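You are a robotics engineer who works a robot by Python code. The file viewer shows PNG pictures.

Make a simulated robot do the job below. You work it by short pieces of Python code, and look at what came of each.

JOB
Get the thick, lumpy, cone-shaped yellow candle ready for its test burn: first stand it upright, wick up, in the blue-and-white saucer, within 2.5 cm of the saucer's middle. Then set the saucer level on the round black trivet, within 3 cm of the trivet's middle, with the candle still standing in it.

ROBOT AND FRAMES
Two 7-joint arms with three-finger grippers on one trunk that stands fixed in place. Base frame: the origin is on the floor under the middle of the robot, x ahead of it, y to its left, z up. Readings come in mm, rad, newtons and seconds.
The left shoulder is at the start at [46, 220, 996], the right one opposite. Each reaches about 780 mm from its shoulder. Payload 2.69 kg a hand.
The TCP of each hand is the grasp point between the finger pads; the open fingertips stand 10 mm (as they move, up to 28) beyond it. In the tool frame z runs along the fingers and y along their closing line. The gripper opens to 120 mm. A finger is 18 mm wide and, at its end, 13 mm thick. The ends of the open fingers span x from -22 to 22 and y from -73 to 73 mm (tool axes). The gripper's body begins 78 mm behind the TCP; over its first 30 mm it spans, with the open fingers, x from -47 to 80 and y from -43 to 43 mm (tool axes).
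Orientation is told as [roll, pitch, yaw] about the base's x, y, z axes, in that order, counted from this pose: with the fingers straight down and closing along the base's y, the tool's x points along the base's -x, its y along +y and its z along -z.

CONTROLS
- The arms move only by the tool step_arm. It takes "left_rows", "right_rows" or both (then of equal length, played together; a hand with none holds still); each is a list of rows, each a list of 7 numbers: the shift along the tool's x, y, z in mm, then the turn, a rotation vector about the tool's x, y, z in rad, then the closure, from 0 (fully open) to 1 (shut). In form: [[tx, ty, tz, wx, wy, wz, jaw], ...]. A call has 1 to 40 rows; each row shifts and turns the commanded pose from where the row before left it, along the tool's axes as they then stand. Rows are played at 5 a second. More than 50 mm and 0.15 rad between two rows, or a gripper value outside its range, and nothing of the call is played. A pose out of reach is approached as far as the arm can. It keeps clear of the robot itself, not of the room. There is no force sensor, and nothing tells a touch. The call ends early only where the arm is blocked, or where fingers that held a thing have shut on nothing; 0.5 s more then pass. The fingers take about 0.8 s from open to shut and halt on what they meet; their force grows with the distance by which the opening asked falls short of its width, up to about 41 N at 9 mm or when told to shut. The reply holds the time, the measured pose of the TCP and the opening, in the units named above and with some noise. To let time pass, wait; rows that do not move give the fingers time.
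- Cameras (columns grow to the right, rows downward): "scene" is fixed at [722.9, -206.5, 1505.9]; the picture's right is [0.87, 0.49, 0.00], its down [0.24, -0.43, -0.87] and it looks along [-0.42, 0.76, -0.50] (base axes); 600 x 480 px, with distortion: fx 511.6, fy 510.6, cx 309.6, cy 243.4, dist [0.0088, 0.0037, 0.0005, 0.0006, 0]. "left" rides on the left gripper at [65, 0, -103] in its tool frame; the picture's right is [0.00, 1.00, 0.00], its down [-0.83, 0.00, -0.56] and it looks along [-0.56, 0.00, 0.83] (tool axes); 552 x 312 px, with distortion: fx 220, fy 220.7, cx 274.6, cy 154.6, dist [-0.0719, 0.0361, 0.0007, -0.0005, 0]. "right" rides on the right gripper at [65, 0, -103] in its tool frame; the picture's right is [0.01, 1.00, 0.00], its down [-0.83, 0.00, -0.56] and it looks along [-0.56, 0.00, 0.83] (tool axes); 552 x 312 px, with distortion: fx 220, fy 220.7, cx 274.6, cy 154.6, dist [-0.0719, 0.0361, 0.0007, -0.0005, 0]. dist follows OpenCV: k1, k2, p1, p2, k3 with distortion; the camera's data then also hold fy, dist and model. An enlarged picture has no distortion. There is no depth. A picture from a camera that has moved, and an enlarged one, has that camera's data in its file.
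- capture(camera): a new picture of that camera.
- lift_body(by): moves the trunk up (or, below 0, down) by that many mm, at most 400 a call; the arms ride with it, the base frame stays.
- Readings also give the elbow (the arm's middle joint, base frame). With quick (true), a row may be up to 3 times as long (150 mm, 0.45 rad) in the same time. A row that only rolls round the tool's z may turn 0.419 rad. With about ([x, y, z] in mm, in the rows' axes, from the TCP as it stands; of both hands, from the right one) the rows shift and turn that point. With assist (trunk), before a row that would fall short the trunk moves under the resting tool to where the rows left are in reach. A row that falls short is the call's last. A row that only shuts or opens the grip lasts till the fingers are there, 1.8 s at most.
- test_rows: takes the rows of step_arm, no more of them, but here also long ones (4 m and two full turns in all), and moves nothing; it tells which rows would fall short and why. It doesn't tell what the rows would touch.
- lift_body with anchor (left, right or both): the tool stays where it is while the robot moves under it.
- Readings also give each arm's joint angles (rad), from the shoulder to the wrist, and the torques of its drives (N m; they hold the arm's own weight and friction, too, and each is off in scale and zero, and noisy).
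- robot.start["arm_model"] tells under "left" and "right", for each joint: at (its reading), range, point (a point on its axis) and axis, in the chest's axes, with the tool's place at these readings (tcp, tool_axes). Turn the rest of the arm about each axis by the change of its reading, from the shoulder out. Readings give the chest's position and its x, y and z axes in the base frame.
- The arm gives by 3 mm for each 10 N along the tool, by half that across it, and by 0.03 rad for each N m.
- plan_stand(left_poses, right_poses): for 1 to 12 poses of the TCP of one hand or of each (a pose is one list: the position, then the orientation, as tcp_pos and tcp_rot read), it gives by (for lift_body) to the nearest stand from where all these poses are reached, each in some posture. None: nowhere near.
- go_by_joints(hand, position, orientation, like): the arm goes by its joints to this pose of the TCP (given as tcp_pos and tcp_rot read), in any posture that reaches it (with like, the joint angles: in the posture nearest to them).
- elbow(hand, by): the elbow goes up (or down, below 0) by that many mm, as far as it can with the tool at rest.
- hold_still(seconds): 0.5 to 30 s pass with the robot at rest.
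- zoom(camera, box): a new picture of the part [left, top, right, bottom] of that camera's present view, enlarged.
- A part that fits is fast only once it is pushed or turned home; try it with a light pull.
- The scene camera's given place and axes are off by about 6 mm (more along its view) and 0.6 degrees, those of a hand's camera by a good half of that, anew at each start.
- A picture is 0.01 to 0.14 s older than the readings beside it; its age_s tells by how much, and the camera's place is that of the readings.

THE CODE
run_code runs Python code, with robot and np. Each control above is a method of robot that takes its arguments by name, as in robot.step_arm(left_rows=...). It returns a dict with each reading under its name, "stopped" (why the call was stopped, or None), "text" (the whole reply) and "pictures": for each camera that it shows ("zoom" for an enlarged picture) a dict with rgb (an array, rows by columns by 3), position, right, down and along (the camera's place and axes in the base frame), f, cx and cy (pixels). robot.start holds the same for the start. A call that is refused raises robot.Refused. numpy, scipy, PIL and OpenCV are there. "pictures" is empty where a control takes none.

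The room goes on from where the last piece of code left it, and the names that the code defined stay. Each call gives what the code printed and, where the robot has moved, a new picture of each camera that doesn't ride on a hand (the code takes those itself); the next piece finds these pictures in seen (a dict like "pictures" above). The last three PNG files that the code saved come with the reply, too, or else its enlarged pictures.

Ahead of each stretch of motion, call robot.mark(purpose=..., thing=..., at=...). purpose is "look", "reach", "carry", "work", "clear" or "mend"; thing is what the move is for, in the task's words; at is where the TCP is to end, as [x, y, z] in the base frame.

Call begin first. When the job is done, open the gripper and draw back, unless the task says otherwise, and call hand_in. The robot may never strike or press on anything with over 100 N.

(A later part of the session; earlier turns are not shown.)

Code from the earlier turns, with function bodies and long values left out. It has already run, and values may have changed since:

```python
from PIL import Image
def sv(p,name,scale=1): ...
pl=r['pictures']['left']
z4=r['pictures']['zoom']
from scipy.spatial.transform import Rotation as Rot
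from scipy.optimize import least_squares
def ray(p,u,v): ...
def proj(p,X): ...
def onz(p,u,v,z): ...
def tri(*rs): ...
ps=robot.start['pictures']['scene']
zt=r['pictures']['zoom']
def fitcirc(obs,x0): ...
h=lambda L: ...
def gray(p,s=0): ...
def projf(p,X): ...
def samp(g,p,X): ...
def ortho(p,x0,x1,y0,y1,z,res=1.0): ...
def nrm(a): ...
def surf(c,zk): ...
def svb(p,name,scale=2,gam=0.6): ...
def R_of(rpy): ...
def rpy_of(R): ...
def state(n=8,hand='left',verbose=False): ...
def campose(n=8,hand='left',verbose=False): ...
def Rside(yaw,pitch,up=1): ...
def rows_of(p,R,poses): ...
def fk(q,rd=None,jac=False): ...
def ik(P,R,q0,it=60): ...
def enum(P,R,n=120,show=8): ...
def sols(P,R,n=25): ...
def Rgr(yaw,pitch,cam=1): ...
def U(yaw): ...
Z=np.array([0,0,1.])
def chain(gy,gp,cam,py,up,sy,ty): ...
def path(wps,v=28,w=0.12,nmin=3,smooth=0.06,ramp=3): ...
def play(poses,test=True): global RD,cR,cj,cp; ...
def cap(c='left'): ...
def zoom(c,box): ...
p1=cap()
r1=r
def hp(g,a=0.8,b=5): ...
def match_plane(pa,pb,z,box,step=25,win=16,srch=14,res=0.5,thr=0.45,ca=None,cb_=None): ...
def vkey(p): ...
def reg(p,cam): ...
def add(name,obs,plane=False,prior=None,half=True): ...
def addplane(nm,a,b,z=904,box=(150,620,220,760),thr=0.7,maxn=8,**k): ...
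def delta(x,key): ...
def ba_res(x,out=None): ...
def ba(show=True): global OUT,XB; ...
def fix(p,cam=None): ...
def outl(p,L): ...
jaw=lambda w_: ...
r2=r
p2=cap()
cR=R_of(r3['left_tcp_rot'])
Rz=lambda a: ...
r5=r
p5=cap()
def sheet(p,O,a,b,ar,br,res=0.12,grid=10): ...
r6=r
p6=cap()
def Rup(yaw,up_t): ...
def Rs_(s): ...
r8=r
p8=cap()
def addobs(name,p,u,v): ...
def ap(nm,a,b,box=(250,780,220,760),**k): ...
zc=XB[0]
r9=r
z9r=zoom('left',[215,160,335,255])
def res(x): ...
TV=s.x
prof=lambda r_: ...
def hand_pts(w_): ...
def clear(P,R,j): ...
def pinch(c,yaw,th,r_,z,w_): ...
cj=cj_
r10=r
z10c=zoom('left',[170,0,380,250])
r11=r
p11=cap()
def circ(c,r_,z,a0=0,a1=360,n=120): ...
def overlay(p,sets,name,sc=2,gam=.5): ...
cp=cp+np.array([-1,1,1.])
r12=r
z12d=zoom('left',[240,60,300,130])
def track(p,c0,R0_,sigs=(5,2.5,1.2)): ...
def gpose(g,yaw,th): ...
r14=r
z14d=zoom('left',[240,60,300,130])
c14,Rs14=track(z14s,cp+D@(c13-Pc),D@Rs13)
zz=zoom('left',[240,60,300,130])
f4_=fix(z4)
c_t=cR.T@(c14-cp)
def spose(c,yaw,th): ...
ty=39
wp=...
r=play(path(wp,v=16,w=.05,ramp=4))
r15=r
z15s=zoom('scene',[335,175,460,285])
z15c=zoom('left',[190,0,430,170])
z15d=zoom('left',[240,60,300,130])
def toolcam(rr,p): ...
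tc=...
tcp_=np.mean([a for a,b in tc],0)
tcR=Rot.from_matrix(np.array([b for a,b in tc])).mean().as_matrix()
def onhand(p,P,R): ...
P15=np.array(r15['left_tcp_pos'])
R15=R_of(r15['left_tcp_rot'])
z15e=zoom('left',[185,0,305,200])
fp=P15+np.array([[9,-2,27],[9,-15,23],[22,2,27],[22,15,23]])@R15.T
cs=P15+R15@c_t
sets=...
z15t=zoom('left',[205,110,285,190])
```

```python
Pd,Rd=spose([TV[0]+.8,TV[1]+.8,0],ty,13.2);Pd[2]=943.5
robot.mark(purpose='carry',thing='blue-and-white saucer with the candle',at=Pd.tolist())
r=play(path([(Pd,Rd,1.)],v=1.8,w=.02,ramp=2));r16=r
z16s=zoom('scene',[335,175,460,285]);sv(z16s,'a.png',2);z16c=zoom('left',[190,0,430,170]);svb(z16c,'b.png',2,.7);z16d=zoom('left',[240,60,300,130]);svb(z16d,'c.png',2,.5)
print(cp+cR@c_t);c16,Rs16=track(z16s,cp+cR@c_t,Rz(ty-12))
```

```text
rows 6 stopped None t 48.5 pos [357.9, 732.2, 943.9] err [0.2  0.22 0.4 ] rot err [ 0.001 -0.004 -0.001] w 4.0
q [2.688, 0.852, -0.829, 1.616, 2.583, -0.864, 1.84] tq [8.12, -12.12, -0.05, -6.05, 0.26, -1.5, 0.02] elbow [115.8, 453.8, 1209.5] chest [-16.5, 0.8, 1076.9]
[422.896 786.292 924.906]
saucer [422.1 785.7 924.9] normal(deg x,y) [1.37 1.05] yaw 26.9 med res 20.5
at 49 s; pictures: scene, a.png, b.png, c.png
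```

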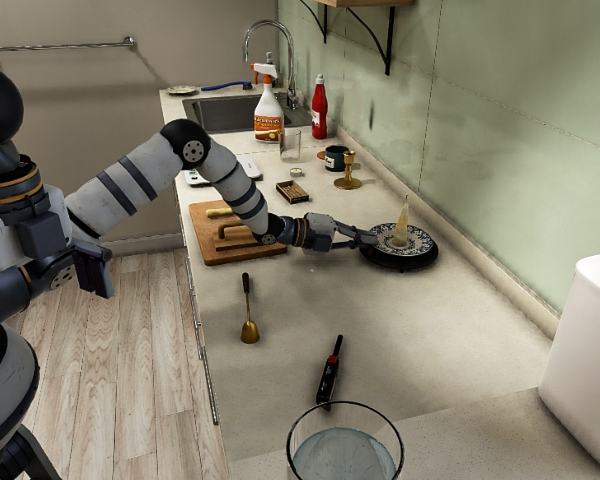

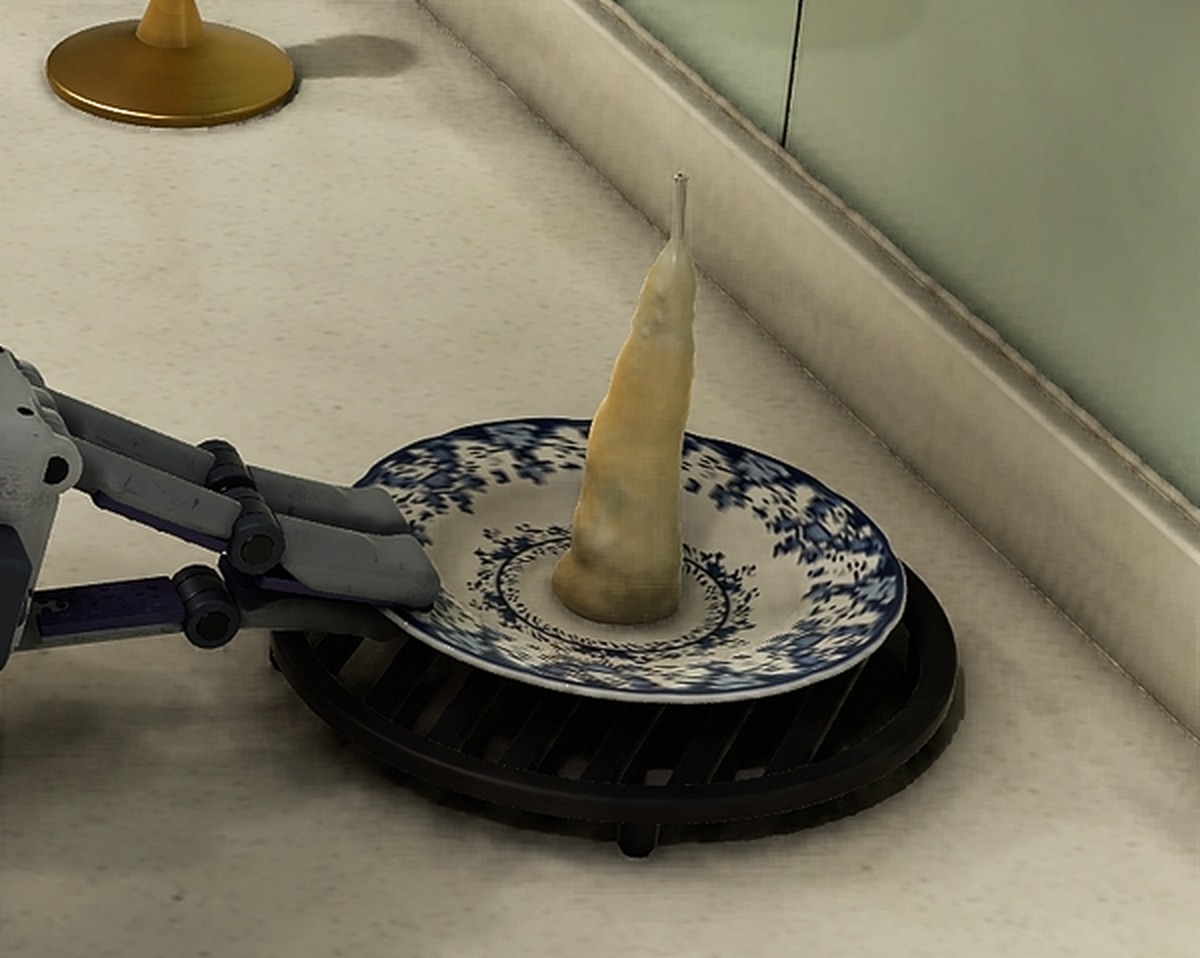

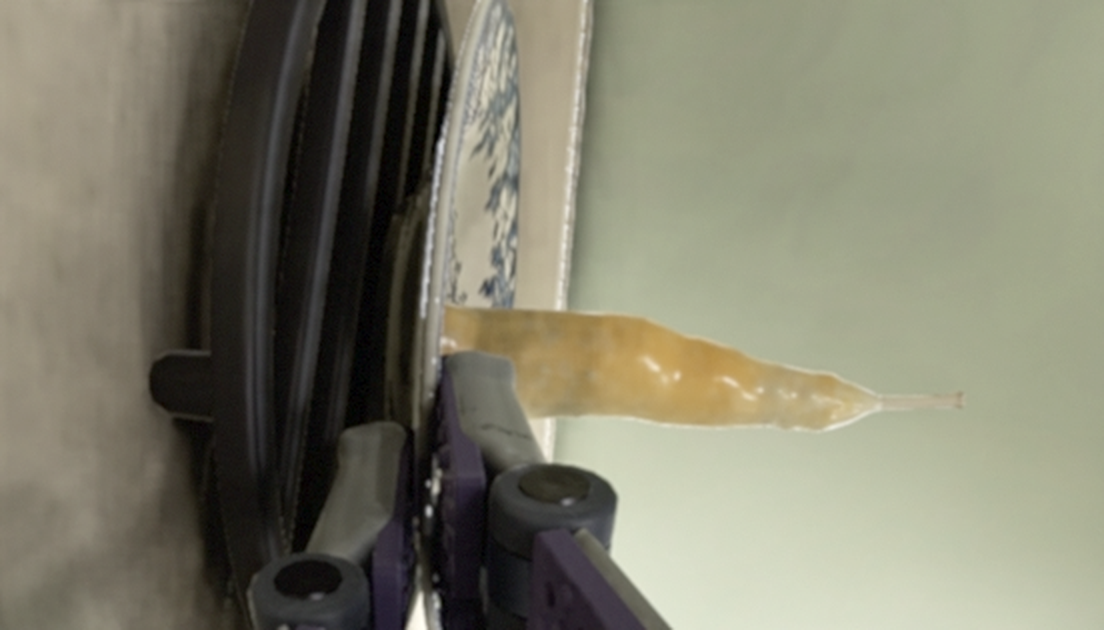

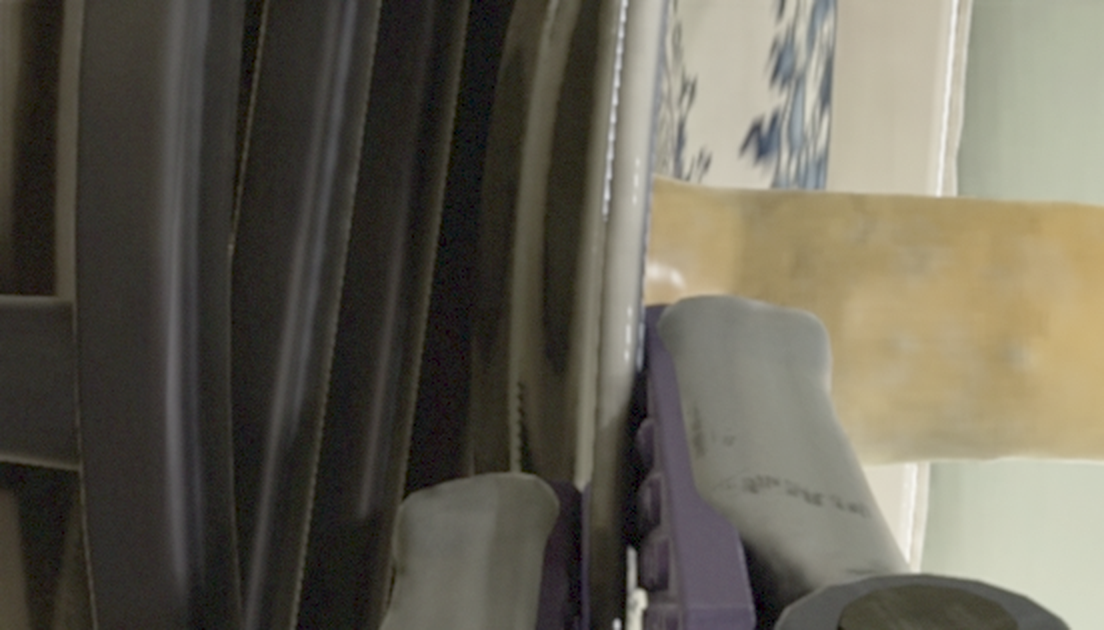

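```python
robot.mark(purpose='clear',thing='blue-and-white saucer',at=(Pd-U(ty)*60+Z*90).tolist())
r=play([(cp,cR,jaw(13.3))]);r17=r
z17s=zoom('scene',[335,175,460,285]);sv(z17s,'a.png',2);z17d=zoom('left',[240,60,300,130]);svb(z17d,'b.png',2,.5)
c17,Rs17=track(z17s,c16,Rz(ty-12))
```

```text
rows 1 stopped None t 49.3 pos [356.9, 731.8, 942.0] err [-0.8  -0.18 -1.5 ] rot err [ 0.001 -0.004 -0.001] w 13.1
q [2.684, 0.853, -0.827, 1.616, 2.583, -0.866, 1.838] tq [7.43, -12.36, 0.26, -5.67, 0.25, -1.45, 0.01] elbow [117.6, 454.1, 1207.0] chest [-16.5, 0.9, 1076.9]
saucer [422.2 785.9 923.8] normal(deg x,y) [-0.15  0.05] yaw 26.9 med res 21.1
at 49 s; pictures: scene, a.png, b.png
```

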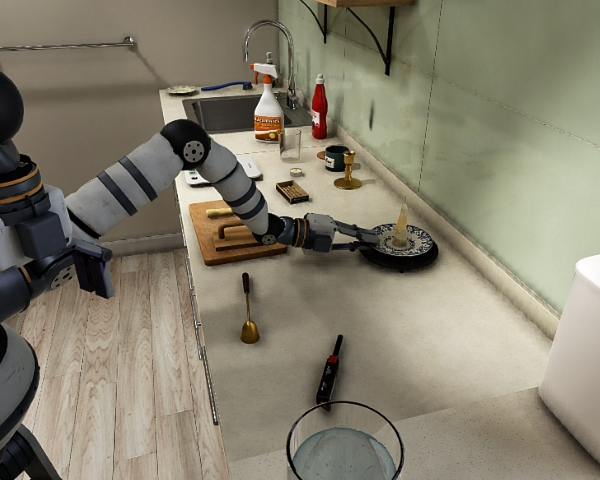

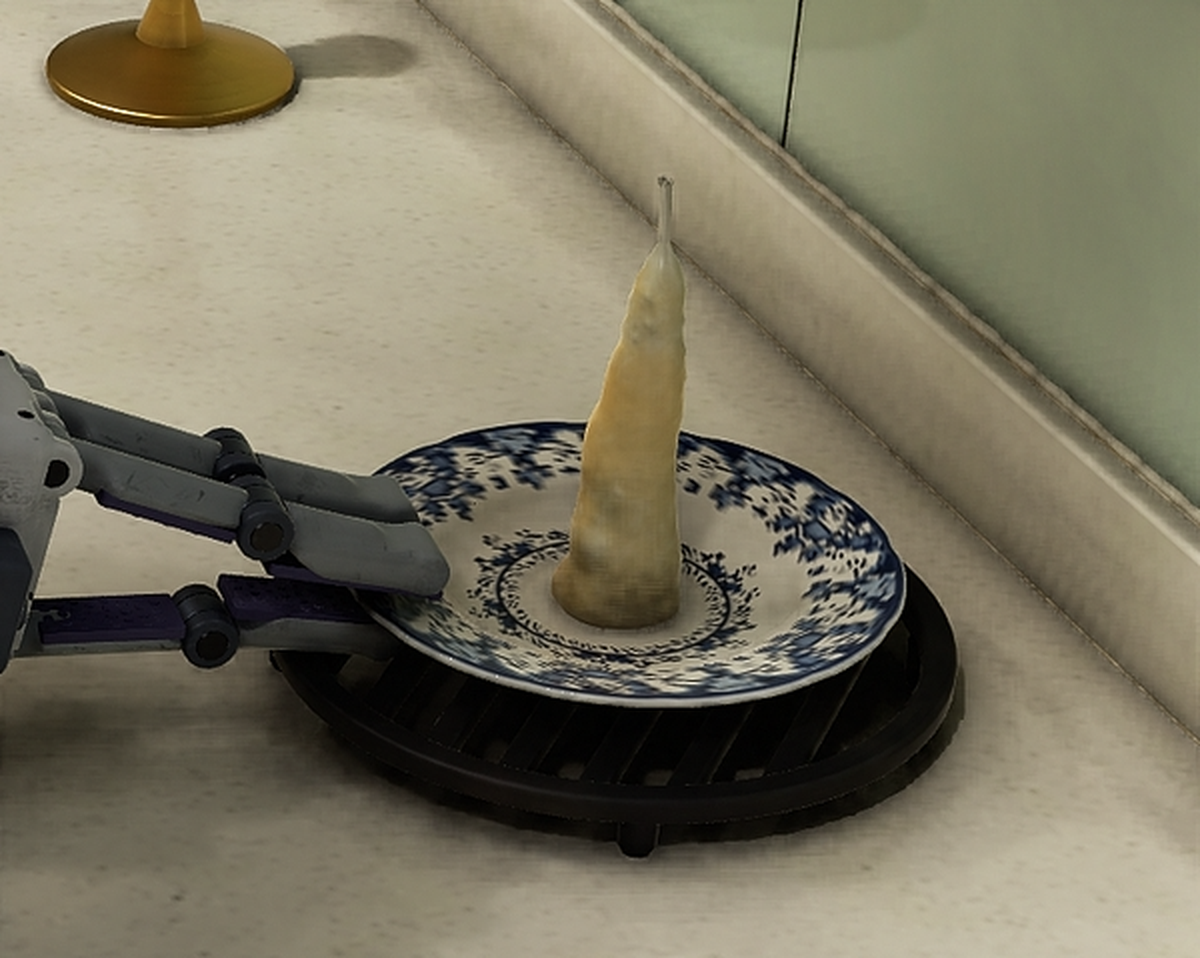

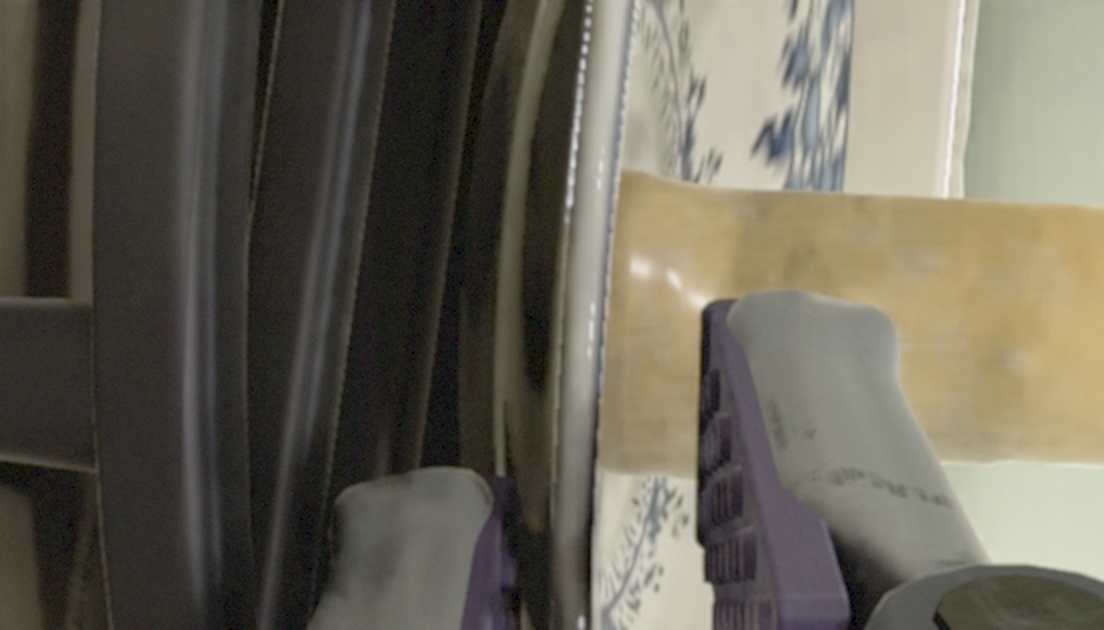

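```python
zt_=cR[:,2];P0=cp.copy();j=cj
ps_=path([(P0-zt_*4+Z*1.3,cR,j,3),(P0-zt_*24+Z*1.0,cR,j,7),(P0-zt_*42+Z*14,cR,j,14),(P0-U(ty)*52+Z*55,Rside(ty,17,1),jaw(40),22),(P0-U(ty)*62+Z*115,Rside(ty,24,1),0.,24)],ramp=1.5)
robot.mark(purpose='clear',thing='blue-and-white saucer',at=ps_[-1][0].tolist())
r=play(ps_);r18=r
z18s=zoom('scene',[335,175,460,285]);sv(z18s,'a.png',2);p18=cap();sv(p18,'b.png',2)
c18,Rs18=track(z18s,c17,Rs17)
pe=cap('scene');Image.fromarray(np.hstack([ps['rgb'],pe['rgb']])).save('c.png')
```

```text
rows 12 stopped None t 52.2 pos [308.0, 689.8, 1057.3] err [-1.517 -3.162 -1.2  ] rot err [-0.001  0.    -0.003] w 119.5
q [2.731, 0.328, -1.262, 1.855, 2.155, -0.833, 2.585] tq [7.59, -9.26, -3.59, -6.15, 0.91, -0.84, -0.04] elbow [146.7, 341.6, 1300.4] chest [-17.0, -0.2, 1077.7]
saucer [422.3 785.4 924. ] normal(deg x,y) [-0.21  0.02] yaw 26.8 med res 19.5
at 52 s; pictures: scene, a.png, b.png, c.png
```

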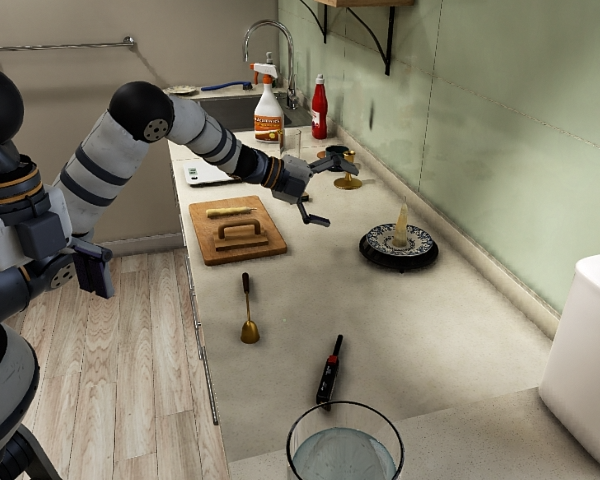

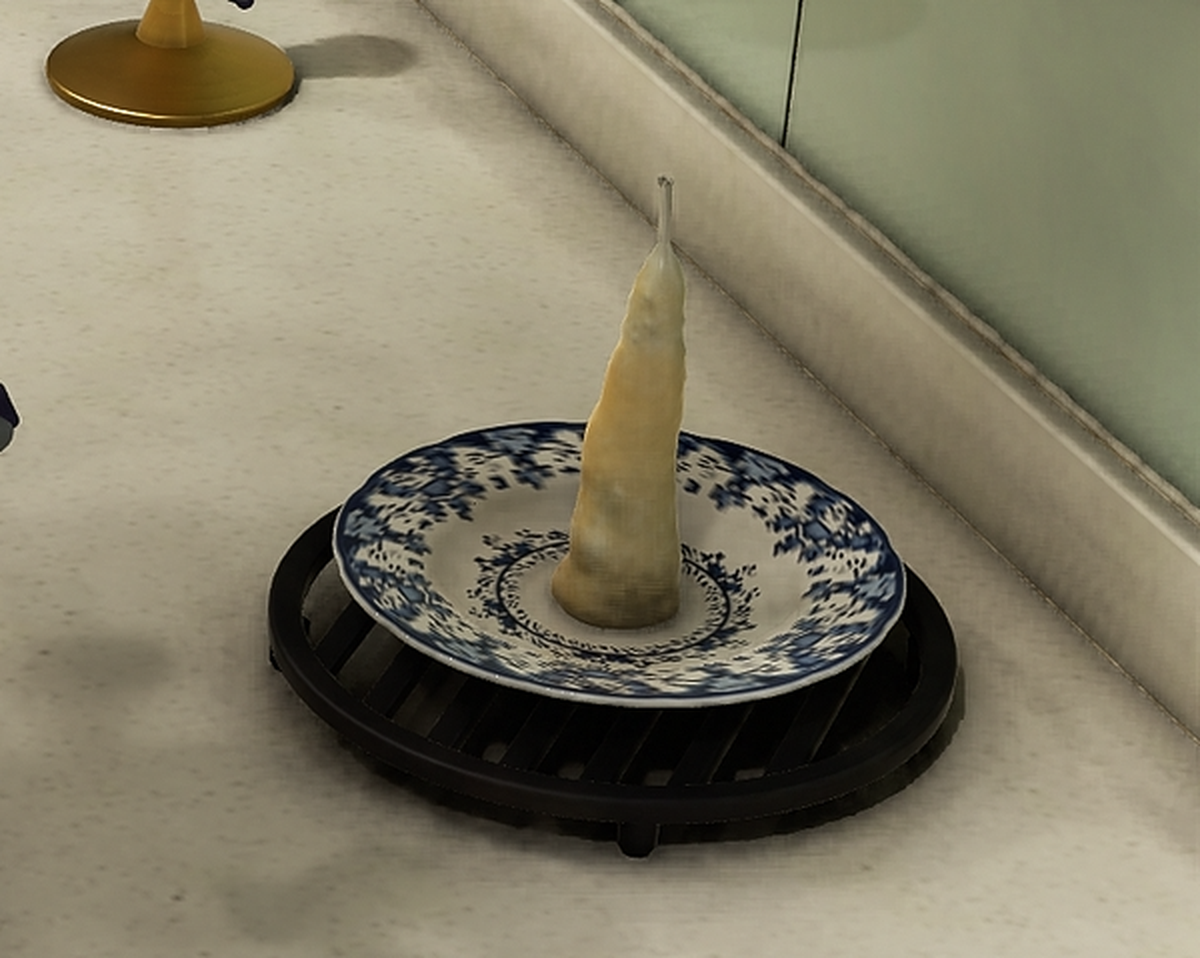

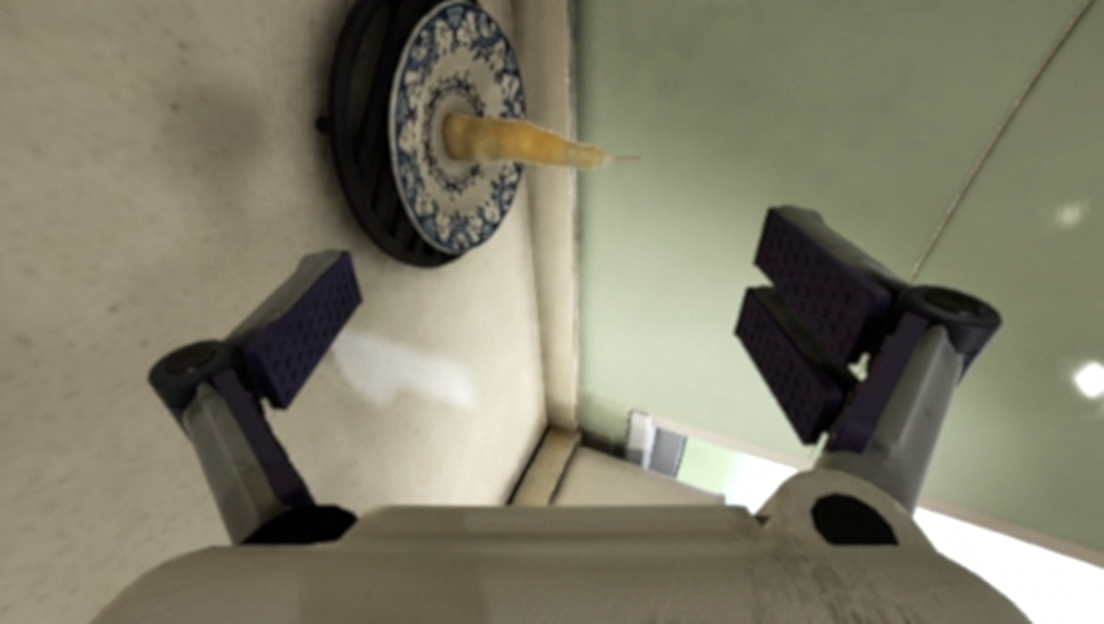

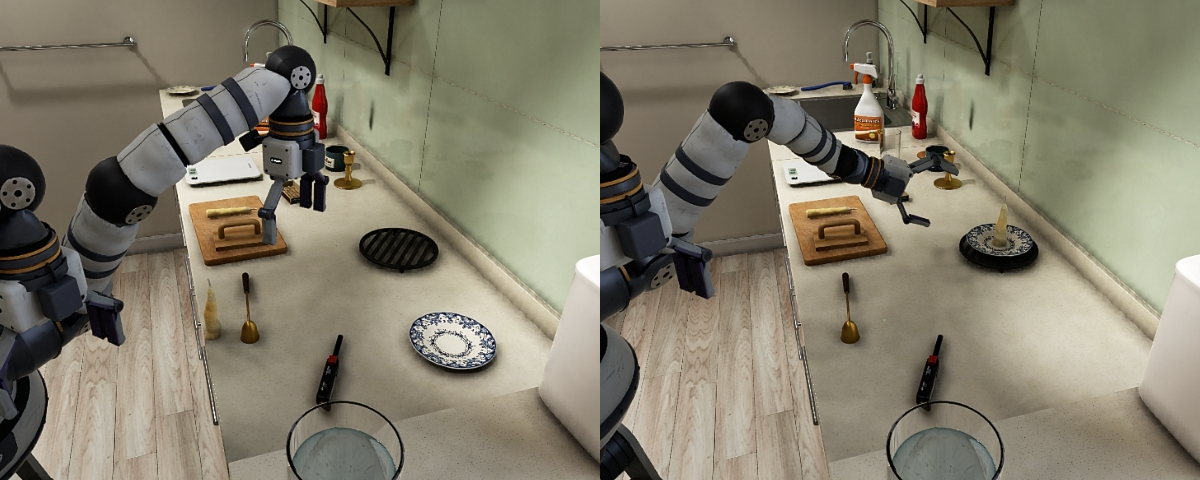

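```python
f18=fix(z18s)
def cfit(L,z,r0,c):
    Q=np.array([onz(f18,u,v,z) for u,v in h(L)]);return least_squares(lambda x:np.hypot(Q[:,0]-x[0],Q[:,1]-x[1])-x[2],[c[0],c[1],r0]).x
cb_=cfit([(552,590),(565,612),(600,627),(640,628),(675,615),(680,595)],c18[2]+.5,16,c18)
print('candle base',cb_,'off saucer middle',np.hypot(*(cb_[:2]-c18[:2])))
print('saucer off trivet middle',np.hypot(*(c18[:2]-TV[:2])),'tilt',np.degrees(np.arccos(Rs18[2,2])))
print('trivet foot now/before',onz(f18,*h([(637,857)])[0],zc),onz(fix(zt),*h([(632,756)])[0],zc))
```

```text
candle base [423.398 785.045  16.839] off saucer middle 1.1309051968925654
saucer off trivet middle 0.24672363311110715 tilt 0.2125192297766105
trivet foot now/before [459.461 706.556 899.625] [459.535 706.269 899.625]
at 52 s; pictures: none, as the robot has not moved
```

Request:
hand_in()

```text
Handed in.
```

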